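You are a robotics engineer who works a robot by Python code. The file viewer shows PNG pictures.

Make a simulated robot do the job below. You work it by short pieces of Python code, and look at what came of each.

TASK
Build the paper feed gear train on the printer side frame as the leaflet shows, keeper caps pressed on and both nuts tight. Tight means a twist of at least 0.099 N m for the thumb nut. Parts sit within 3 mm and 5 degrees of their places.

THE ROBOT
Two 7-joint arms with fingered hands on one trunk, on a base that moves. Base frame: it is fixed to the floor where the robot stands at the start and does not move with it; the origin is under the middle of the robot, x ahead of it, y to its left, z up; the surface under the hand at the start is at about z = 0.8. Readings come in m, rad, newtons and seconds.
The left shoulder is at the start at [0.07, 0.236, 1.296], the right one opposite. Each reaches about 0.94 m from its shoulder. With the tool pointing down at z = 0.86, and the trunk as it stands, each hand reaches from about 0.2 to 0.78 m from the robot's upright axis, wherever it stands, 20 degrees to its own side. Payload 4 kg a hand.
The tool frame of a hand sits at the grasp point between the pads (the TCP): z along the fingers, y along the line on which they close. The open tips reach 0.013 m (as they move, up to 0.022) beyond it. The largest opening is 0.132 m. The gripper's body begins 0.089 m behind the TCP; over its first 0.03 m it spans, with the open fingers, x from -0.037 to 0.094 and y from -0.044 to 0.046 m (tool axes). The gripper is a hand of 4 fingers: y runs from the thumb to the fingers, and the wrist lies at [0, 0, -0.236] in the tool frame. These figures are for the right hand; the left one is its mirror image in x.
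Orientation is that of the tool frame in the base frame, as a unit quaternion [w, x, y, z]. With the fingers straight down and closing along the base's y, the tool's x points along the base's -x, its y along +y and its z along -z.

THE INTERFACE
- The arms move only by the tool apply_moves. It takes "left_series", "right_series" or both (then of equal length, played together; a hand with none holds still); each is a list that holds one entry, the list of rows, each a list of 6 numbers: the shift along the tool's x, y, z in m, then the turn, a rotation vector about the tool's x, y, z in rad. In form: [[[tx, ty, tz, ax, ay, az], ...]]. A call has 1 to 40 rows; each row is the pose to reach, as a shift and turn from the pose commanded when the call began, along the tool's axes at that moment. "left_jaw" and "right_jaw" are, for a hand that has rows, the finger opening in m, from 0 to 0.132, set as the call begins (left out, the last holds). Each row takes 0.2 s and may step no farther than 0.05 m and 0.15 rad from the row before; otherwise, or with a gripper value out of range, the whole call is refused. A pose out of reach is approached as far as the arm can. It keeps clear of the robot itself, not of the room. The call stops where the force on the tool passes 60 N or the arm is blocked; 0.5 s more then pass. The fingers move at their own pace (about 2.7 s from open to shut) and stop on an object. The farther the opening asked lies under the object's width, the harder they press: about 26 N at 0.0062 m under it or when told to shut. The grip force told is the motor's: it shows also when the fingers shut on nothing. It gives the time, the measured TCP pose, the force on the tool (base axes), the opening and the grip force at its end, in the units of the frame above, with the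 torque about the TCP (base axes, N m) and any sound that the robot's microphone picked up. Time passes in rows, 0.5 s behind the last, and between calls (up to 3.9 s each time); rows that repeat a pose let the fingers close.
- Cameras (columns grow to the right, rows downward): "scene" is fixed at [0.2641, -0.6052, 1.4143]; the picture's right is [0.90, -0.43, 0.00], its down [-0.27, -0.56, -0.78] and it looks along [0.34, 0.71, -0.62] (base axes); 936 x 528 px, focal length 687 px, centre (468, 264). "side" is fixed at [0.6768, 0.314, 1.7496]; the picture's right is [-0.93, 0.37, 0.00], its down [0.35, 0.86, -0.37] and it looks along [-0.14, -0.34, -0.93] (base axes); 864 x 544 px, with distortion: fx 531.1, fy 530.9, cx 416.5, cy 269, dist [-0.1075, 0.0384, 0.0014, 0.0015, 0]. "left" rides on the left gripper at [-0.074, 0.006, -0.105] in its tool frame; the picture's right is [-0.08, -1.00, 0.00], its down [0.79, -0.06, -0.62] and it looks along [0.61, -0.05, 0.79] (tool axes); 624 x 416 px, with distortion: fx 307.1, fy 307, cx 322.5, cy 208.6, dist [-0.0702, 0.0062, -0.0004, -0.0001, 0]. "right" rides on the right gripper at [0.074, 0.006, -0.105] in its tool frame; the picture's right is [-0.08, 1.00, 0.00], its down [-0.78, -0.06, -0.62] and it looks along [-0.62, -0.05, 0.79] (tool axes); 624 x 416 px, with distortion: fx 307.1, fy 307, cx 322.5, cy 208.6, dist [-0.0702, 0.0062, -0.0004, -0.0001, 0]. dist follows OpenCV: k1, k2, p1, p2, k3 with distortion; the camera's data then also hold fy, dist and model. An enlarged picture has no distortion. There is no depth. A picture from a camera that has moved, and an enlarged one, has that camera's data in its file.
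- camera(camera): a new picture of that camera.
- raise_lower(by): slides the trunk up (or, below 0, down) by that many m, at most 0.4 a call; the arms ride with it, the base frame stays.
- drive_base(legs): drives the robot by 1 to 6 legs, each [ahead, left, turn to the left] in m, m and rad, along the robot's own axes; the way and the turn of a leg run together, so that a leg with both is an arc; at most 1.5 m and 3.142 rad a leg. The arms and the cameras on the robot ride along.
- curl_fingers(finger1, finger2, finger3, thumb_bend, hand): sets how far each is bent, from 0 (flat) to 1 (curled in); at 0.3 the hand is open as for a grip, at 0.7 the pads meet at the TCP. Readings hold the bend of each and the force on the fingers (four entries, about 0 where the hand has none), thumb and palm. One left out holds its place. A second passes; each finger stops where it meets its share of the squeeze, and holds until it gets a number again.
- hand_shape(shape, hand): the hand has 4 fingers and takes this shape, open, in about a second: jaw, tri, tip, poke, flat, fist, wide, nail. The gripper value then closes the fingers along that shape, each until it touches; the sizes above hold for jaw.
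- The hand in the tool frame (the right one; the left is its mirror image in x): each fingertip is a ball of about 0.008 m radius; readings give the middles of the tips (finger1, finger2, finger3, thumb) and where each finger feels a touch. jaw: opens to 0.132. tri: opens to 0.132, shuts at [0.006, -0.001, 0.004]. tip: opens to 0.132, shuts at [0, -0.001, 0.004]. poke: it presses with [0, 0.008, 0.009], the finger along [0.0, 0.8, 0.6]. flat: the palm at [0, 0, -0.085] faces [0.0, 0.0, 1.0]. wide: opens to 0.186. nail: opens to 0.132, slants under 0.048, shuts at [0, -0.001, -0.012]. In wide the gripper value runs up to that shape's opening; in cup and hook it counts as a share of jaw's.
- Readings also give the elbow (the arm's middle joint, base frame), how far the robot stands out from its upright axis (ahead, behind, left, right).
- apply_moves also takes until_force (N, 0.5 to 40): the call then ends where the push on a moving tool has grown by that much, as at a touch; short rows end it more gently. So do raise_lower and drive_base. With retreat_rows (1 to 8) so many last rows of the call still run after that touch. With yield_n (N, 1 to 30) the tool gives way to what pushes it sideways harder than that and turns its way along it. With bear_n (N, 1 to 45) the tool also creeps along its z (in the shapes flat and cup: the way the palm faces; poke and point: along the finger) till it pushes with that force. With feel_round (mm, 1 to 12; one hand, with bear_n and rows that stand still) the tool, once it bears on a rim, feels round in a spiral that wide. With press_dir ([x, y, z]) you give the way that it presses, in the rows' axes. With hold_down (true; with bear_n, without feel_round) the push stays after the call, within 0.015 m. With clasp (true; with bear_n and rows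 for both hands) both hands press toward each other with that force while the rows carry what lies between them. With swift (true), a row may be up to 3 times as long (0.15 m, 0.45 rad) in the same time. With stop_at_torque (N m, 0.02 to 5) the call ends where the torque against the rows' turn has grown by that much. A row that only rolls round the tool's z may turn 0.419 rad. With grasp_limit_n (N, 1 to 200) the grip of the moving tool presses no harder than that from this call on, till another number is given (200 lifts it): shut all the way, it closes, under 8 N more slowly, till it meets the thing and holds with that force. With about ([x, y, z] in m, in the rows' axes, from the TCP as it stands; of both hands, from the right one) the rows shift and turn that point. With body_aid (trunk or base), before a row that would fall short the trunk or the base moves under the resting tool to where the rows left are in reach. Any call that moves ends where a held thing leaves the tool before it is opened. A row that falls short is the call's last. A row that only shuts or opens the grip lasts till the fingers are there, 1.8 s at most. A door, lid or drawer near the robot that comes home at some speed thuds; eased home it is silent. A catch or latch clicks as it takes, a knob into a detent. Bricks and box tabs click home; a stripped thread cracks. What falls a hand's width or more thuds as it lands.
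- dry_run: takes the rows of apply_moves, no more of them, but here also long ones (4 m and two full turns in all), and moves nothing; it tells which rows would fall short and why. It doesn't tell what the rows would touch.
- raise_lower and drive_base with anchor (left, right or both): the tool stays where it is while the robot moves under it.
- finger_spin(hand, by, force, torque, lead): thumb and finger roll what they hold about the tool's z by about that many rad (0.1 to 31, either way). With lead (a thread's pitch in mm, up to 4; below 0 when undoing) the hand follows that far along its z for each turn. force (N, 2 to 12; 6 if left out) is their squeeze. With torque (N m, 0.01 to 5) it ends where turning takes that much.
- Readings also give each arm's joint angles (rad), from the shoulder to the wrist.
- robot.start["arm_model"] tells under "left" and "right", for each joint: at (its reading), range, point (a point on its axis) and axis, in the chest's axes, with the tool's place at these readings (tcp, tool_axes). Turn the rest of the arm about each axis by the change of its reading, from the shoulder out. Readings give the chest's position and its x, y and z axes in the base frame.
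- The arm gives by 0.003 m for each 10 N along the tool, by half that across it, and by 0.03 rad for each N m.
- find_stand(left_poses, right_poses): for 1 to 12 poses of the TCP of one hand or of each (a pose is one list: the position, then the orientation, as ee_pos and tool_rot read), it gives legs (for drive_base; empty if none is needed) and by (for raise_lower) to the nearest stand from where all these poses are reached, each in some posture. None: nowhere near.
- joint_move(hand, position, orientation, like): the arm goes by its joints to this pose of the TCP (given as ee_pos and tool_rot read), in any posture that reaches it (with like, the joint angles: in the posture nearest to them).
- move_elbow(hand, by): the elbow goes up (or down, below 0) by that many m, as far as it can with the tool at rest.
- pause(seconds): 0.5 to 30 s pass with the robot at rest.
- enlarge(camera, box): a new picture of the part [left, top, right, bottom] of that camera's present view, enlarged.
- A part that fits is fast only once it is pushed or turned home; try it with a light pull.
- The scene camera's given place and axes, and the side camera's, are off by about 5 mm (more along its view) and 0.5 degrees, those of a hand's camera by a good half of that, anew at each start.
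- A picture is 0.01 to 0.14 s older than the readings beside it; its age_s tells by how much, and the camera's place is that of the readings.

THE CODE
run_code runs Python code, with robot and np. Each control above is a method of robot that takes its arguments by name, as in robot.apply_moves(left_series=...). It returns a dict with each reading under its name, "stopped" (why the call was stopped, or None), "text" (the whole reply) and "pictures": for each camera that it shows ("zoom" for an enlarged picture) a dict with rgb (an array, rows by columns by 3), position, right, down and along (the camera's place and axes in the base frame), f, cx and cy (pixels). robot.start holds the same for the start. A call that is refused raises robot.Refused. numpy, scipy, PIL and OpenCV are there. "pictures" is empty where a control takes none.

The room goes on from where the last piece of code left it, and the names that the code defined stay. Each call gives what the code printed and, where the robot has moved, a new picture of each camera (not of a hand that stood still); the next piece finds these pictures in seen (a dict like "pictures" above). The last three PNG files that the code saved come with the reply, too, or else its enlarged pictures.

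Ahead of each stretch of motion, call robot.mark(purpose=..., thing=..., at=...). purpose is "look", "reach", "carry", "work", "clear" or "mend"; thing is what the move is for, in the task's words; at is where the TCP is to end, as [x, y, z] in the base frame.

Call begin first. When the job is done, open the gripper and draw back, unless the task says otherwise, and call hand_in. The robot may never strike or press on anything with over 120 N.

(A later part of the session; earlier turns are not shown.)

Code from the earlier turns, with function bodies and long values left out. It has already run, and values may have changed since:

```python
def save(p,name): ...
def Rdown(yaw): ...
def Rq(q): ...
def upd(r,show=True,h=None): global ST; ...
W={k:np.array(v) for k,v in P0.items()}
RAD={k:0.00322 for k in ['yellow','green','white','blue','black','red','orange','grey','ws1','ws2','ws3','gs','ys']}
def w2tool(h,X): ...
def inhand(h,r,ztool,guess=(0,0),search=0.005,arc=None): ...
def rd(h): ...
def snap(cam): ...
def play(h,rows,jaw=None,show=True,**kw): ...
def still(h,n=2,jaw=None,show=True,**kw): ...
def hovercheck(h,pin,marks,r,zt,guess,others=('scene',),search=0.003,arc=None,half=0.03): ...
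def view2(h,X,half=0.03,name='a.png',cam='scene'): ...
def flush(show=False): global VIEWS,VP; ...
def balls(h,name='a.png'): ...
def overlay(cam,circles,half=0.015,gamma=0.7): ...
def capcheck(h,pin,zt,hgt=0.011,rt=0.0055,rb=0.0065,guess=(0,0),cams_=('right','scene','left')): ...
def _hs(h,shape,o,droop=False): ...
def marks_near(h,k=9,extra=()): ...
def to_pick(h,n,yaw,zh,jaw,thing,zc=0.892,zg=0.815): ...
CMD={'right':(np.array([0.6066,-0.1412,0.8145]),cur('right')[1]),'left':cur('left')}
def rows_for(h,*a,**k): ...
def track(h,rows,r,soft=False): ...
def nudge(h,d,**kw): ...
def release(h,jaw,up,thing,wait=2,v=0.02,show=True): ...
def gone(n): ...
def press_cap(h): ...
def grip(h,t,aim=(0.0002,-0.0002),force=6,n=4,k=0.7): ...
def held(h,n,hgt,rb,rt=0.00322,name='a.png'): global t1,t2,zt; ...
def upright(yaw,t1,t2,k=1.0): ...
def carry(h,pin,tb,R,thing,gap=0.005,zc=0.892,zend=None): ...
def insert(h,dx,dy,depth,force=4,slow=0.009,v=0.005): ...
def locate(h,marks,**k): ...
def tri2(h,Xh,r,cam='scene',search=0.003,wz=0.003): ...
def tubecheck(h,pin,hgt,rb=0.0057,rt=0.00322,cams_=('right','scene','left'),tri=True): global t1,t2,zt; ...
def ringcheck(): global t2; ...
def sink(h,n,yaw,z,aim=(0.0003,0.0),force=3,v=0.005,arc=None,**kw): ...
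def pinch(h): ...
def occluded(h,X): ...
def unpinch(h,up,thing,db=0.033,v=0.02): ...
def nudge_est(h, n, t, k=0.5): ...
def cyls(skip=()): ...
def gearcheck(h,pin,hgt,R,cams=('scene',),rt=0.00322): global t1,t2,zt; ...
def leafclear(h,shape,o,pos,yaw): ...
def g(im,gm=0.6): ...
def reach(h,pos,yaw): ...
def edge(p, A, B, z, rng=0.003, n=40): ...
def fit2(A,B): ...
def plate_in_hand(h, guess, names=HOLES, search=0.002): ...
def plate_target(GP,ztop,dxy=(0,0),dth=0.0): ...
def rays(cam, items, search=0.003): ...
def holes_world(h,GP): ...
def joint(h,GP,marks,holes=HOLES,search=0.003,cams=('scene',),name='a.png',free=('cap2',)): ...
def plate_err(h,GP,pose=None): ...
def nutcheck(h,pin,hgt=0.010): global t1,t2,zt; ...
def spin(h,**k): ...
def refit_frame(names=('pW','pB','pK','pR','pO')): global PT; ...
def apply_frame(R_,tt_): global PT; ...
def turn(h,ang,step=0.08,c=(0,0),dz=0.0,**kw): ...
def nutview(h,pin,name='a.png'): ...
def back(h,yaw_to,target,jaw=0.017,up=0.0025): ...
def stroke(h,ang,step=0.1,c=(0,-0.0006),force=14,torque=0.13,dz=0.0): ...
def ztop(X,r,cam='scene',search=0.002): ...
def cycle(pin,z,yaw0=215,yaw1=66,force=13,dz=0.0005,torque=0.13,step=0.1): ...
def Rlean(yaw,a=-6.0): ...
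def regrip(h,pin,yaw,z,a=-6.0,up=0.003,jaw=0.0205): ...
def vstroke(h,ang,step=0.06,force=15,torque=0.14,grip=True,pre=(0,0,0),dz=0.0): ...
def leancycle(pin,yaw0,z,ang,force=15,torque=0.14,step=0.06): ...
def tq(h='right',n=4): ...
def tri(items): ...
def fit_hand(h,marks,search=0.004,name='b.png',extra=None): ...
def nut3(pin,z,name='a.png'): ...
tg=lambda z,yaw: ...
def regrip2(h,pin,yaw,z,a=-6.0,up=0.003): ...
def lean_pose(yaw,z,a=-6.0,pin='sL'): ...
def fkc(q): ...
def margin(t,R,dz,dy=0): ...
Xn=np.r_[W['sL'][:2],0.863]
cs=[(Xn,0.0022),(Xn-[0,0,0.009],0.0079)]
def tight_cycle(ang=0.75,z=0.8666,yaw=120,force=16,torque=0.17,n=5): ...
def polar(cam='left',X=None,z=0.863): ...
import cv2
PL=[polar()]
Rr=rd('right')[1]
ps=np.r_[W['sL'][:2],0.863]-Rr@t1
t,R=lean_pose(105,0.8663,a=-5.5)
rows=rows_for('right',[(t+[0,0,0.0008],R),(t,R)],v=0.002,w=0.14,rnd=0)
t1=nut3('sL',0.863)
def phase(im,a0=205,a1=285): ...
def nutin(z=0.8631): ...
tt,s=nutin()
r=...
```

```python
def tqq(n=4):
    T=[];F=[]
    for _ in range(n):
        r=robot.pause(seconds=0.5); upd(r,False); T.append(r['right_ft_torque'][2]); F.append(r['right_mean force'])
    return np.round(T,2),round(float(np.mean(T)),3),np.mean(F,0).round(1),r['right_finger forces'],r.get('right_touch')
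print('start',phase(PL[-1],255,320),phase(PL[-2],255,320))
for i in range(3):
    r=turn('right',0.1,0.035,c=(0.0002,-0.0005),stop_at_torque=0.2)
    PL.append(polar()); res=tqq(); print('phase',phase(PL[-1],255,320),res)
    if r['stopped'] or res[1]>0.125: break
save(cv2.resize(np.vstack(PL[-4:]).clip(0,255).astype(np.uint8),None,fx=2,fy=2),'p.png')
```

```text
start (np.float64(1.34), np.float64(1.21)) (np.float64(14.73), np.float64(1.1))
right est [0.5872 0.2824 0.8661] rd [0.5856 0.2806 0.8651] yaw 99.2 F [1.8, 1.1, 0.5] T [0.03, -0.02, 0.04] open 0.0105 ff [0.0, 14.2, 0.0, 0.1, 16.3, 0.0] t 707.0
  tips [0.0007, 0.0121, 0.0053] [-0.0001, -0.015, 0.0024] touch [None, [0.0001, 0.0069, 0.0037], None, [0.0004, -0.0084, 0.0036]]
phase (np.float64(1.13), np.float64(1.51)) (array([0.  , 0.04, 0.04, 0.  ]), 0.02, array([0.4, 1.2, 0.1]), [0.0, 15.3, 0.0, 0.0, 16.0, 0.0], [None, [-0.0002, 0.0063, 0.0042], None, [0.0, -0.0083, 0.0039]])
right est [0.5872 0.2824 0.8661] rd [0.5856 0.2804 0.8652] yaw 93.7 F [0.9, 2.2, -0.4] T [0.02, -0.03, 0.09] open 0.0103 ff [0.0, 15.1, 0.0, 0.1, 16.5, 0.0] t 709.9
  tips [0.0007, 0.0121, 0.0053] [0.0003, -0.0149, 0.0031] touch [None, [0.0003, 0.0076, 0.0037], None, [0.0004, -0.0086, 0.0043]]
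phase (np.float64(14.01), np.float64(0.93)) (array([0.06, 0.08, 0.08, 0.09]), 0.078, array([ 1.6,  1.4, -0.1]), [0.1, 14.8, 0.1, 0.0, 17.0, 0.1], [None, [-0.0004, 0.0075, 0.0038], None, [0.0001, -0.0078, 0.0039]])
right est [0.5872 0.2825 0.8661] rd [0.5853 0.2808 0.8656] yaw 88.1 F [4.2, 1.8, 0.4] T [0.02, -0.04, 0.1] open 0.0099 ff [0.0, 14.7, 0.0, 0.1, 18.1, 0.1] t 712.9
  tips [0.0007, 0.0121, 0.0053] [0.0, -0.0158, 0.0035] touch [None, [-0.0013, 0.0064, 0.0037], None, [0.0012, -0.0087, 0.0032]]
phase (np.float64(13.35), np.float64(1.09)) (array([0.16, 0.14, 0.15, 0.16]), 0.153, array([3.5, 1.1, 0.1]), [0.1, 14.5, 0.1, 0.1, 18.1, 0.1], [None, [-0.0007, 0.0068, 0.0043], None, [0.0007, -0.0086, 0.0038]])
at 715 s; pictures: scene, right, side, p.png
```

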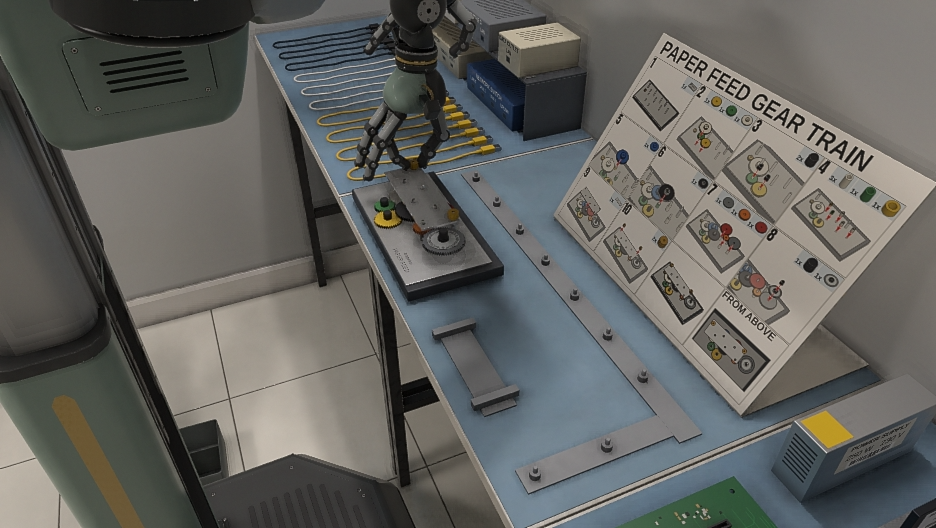

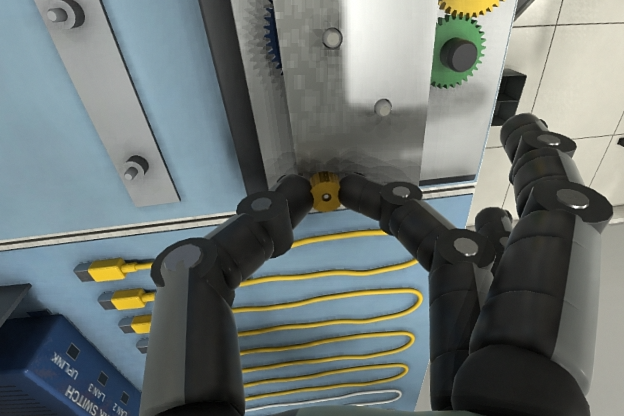

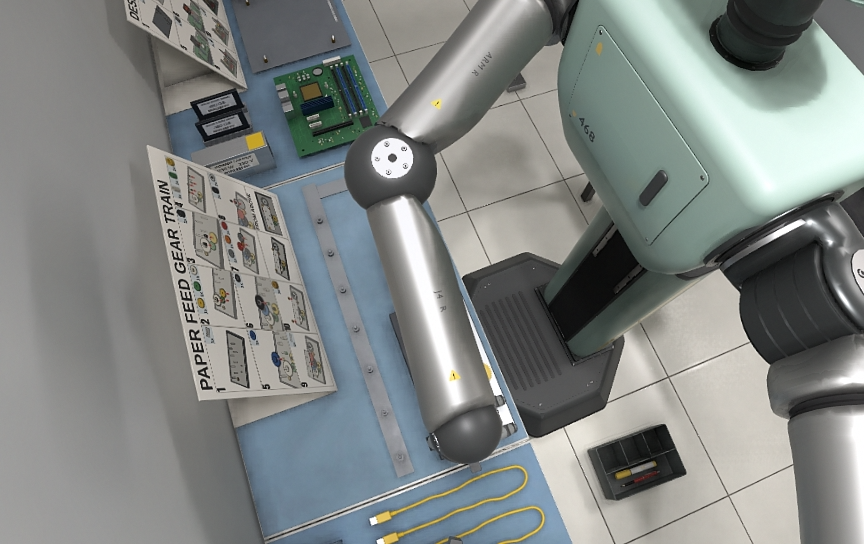

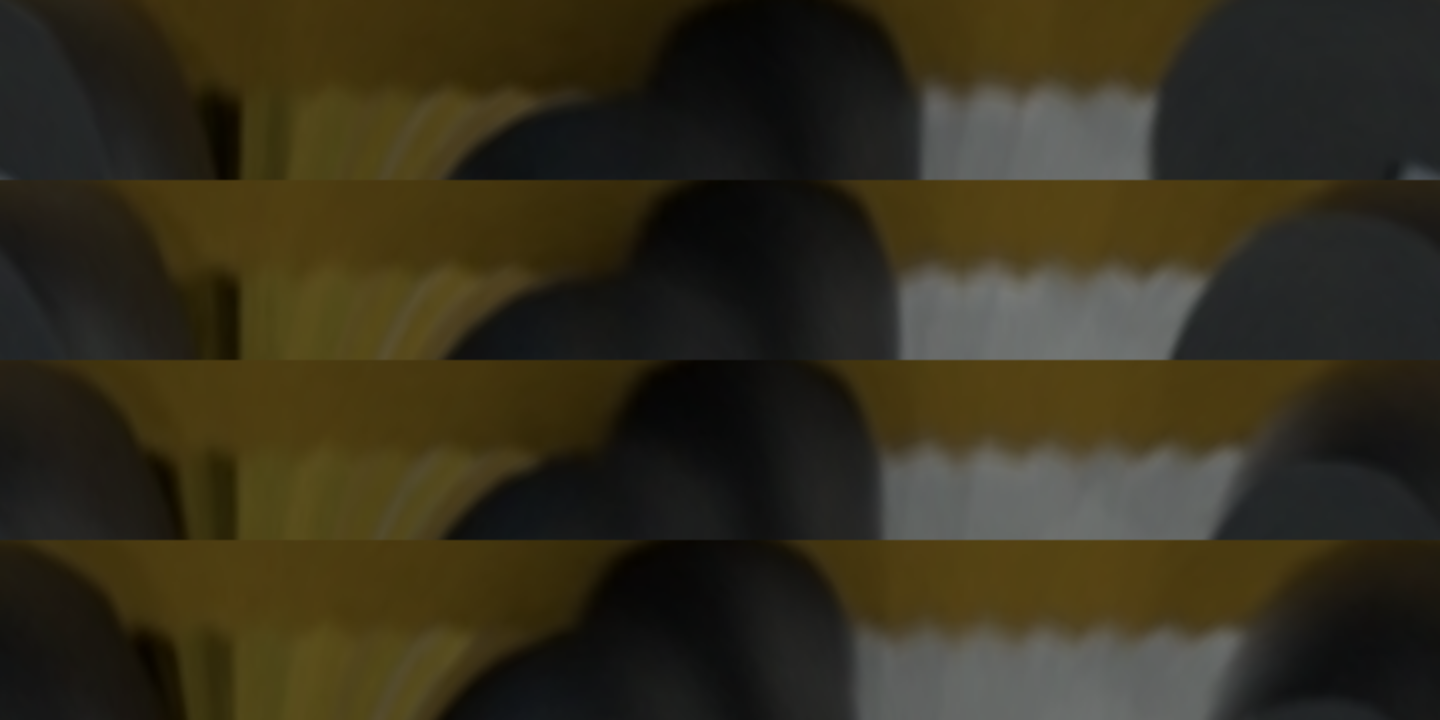

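```python
tgt=np.array([0.53,0.10,1.02])
robot.mark(purpose='clear',thing='thumb nut',at=[float(x) for x in tgt])
PL.append(polar()); 
p0,R0=CMD['right']
rows=[[0.0]*6]+rows_for('right',[(p0+[0,0,0.035],R0)],v=0.012,rnd=0)
r=play('right',rows,jaw=0.0235)
PL.append(polar()); print(phase(PL[-2],255,320),phase(PL[-1],255,320))
rows=rows_for('right',[(np.array([0.575,0.24,0.97]),Rdown(np.radians(80))),(tgt,Rdown(np.radians(60)))],v=0.04,w=0.12)
d=robot.dry_run(right_series=[rows]); print(d['text'][:200])
if 'every row' in d['text']: r=play('right',rows,jaw=0.09)
```

```text
right est [0.5872 0.2825 0.9011] rd [0.5862 0.2789 0.9003] yaw 87.8 F [-0.3, 0.3, 0.2] T [0.04, 0.0, -0.01] open 0.0244 ff [0.0, 0.0, 0.0, 0.1, 0.0, 0.0] t 717.2
(np.float64(13.04), np.float64(1.12)) (np.float64(14.38), np.float64(1.41))
every row is in reach
right fingertips at the last pose, as now bent (base frame): [[0.428, 0.128, 1.032], [0.512, 0.107, 1.015], [0.454, 0.167, 1.03], [0.547, 0.086, 1.017]]
  !! estimate differs from reading 0.0041340053217189384 0.003407718232491845
right est [0.5296 0.0963 1.0182] rd [0.5296 0.0963 1.0182] yaw 60.2 F [0.9, 0.2, 0.2] T [-0.02, -0.03, -0.04] open 0.0863 ff [0.0, 0.0, 0.0, 0.1, 0.0, 0.1] t 719.8
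at 720 s; pictures: scene, right, side, 3888_zoom.png, 3891_zoom.png
```

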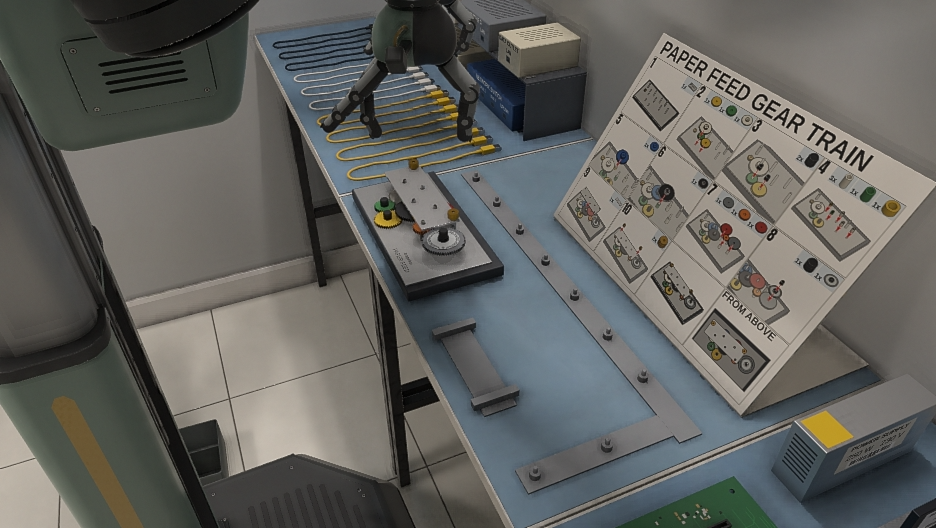

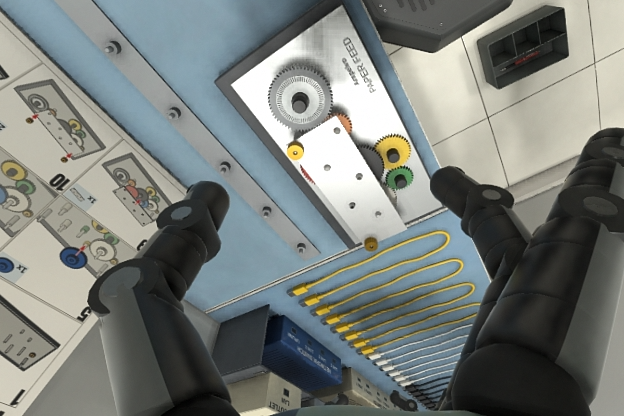

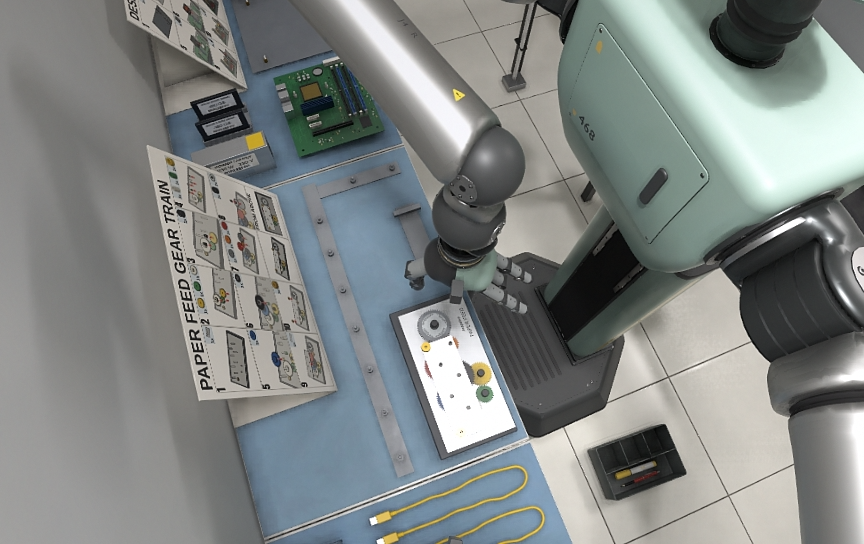

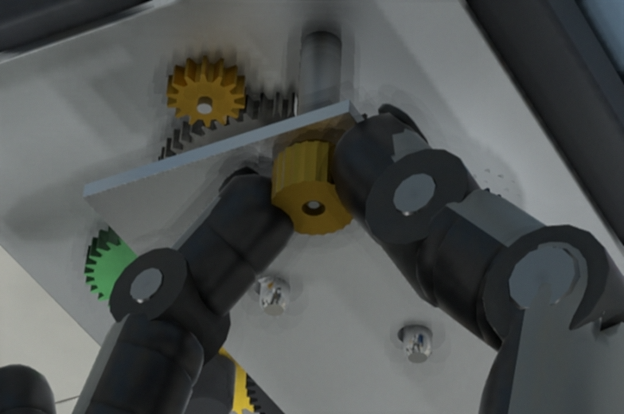

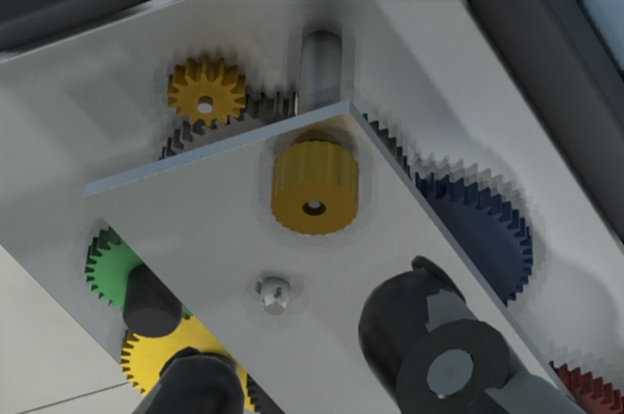

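```python
refit_frame()
snap('scene')
for k,X,rad in (('nutA',np.r_[W['sR'][:2],0.863],0.0022),('nutB',Xn,0.0022),('cap1',W['cap1'],RAD['cap1']),('cap2',W['cap2'],RAD.get('cap2',RAD['cap1'])),('cap3',W['cap3'],RAD['cap3'])):
    print(k,X[2],ztop(X,rad))
a=robot.enlarge(camera='scene',box=[330,145,530,305])['pictures']['zoom']['rgb']
b=robot.enlarge(camera='scene',box=[660,280,810,400])['pictures']['zoom']['rgb']
c=robot.enlarge(camera='right',box=[215,40,455,265])['pictures']['zoom']['rgb']
d_=robot.enlarge(camera='scene',box=[545,20,936,420])['pictures']['zoom']['rgb']
def H(x,h=600): return cv2.resize(np.asarray(x,np.uint8),(int(x.shape[1]*h/x.shape[0]),h))
save(np.hstack([H(a),H(b)]),'a.png'); save(H(c,800),'b.png'); save(H(d_,900),'p.png')
```

```text
frame turn deg 0.02 shift at sR [ 0.02 -0.03] res 0.1 5
nutA 0.863 (np.float64(0.86305), 0.0, 7.2)
nutB 0.863 (np.float64(0.86308), 0.01, 6.6)
cap1 0.8395 (np.float64(0.83968), 0.16, 5.3)
cap2 0.8628 (np.float64(0.8627), 0.02, 5.4)
cap3 0.8395 (np.float64(0.8396), 0.08, 6.6)
at 720 s; pictures: b.png, p.png
```

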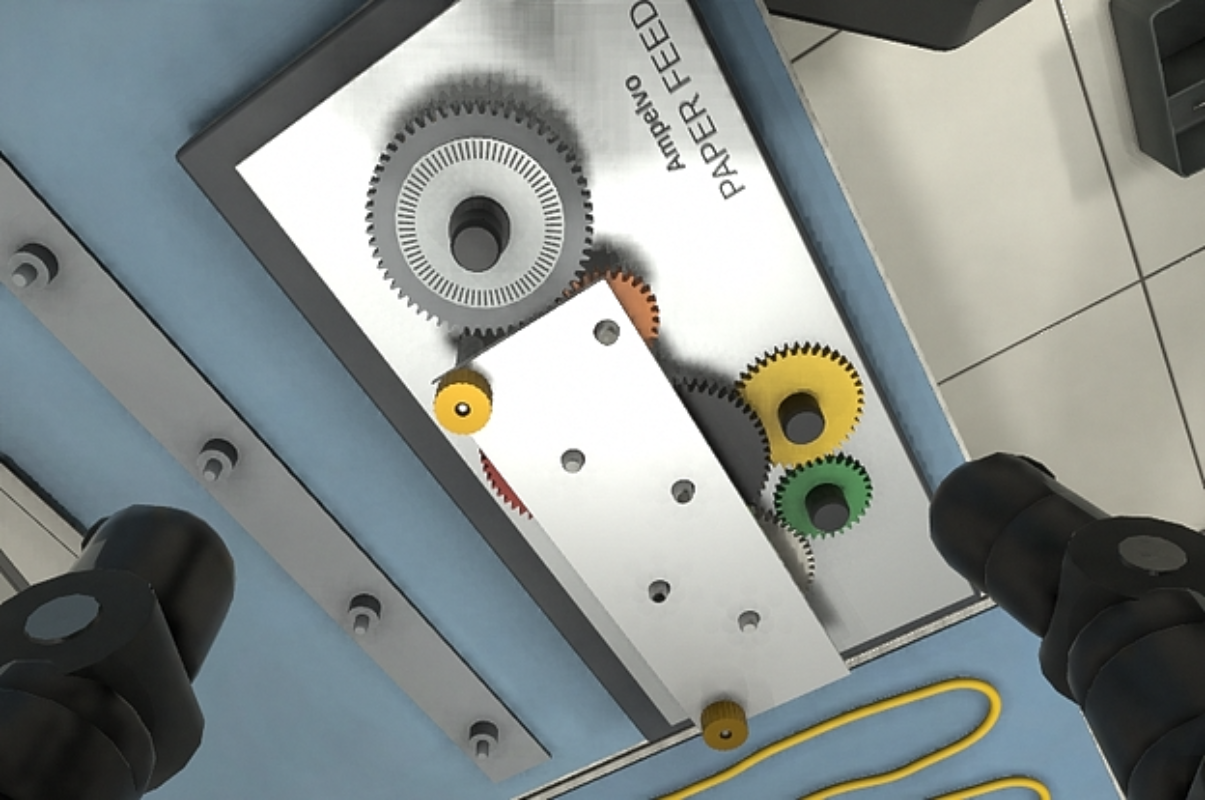

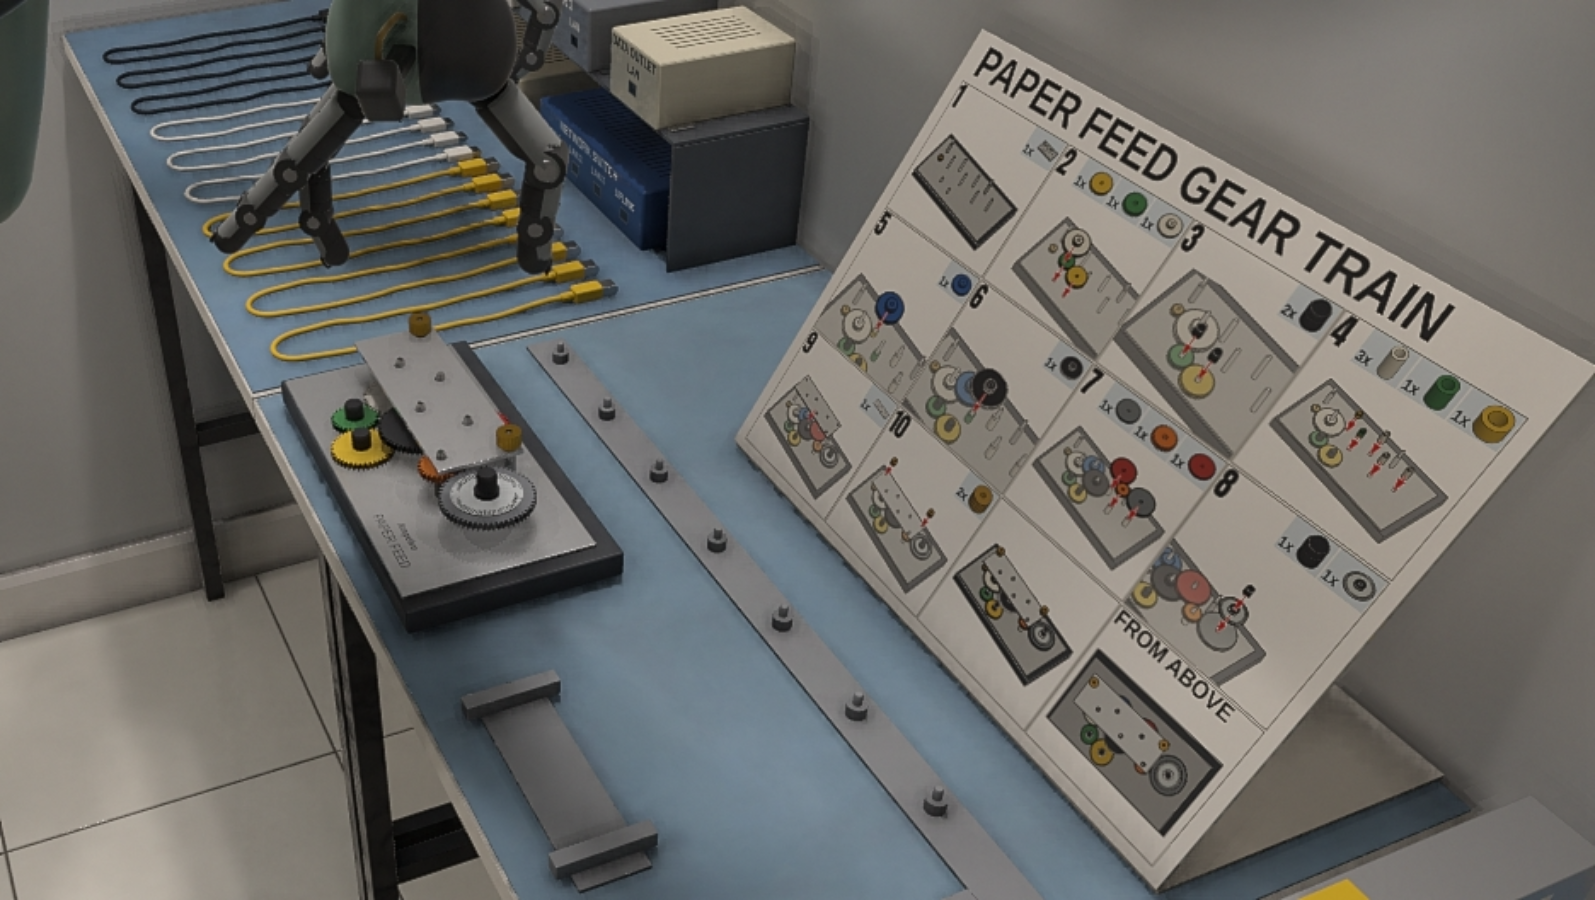

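Request:
hand_in()

```text
Handed in.
```

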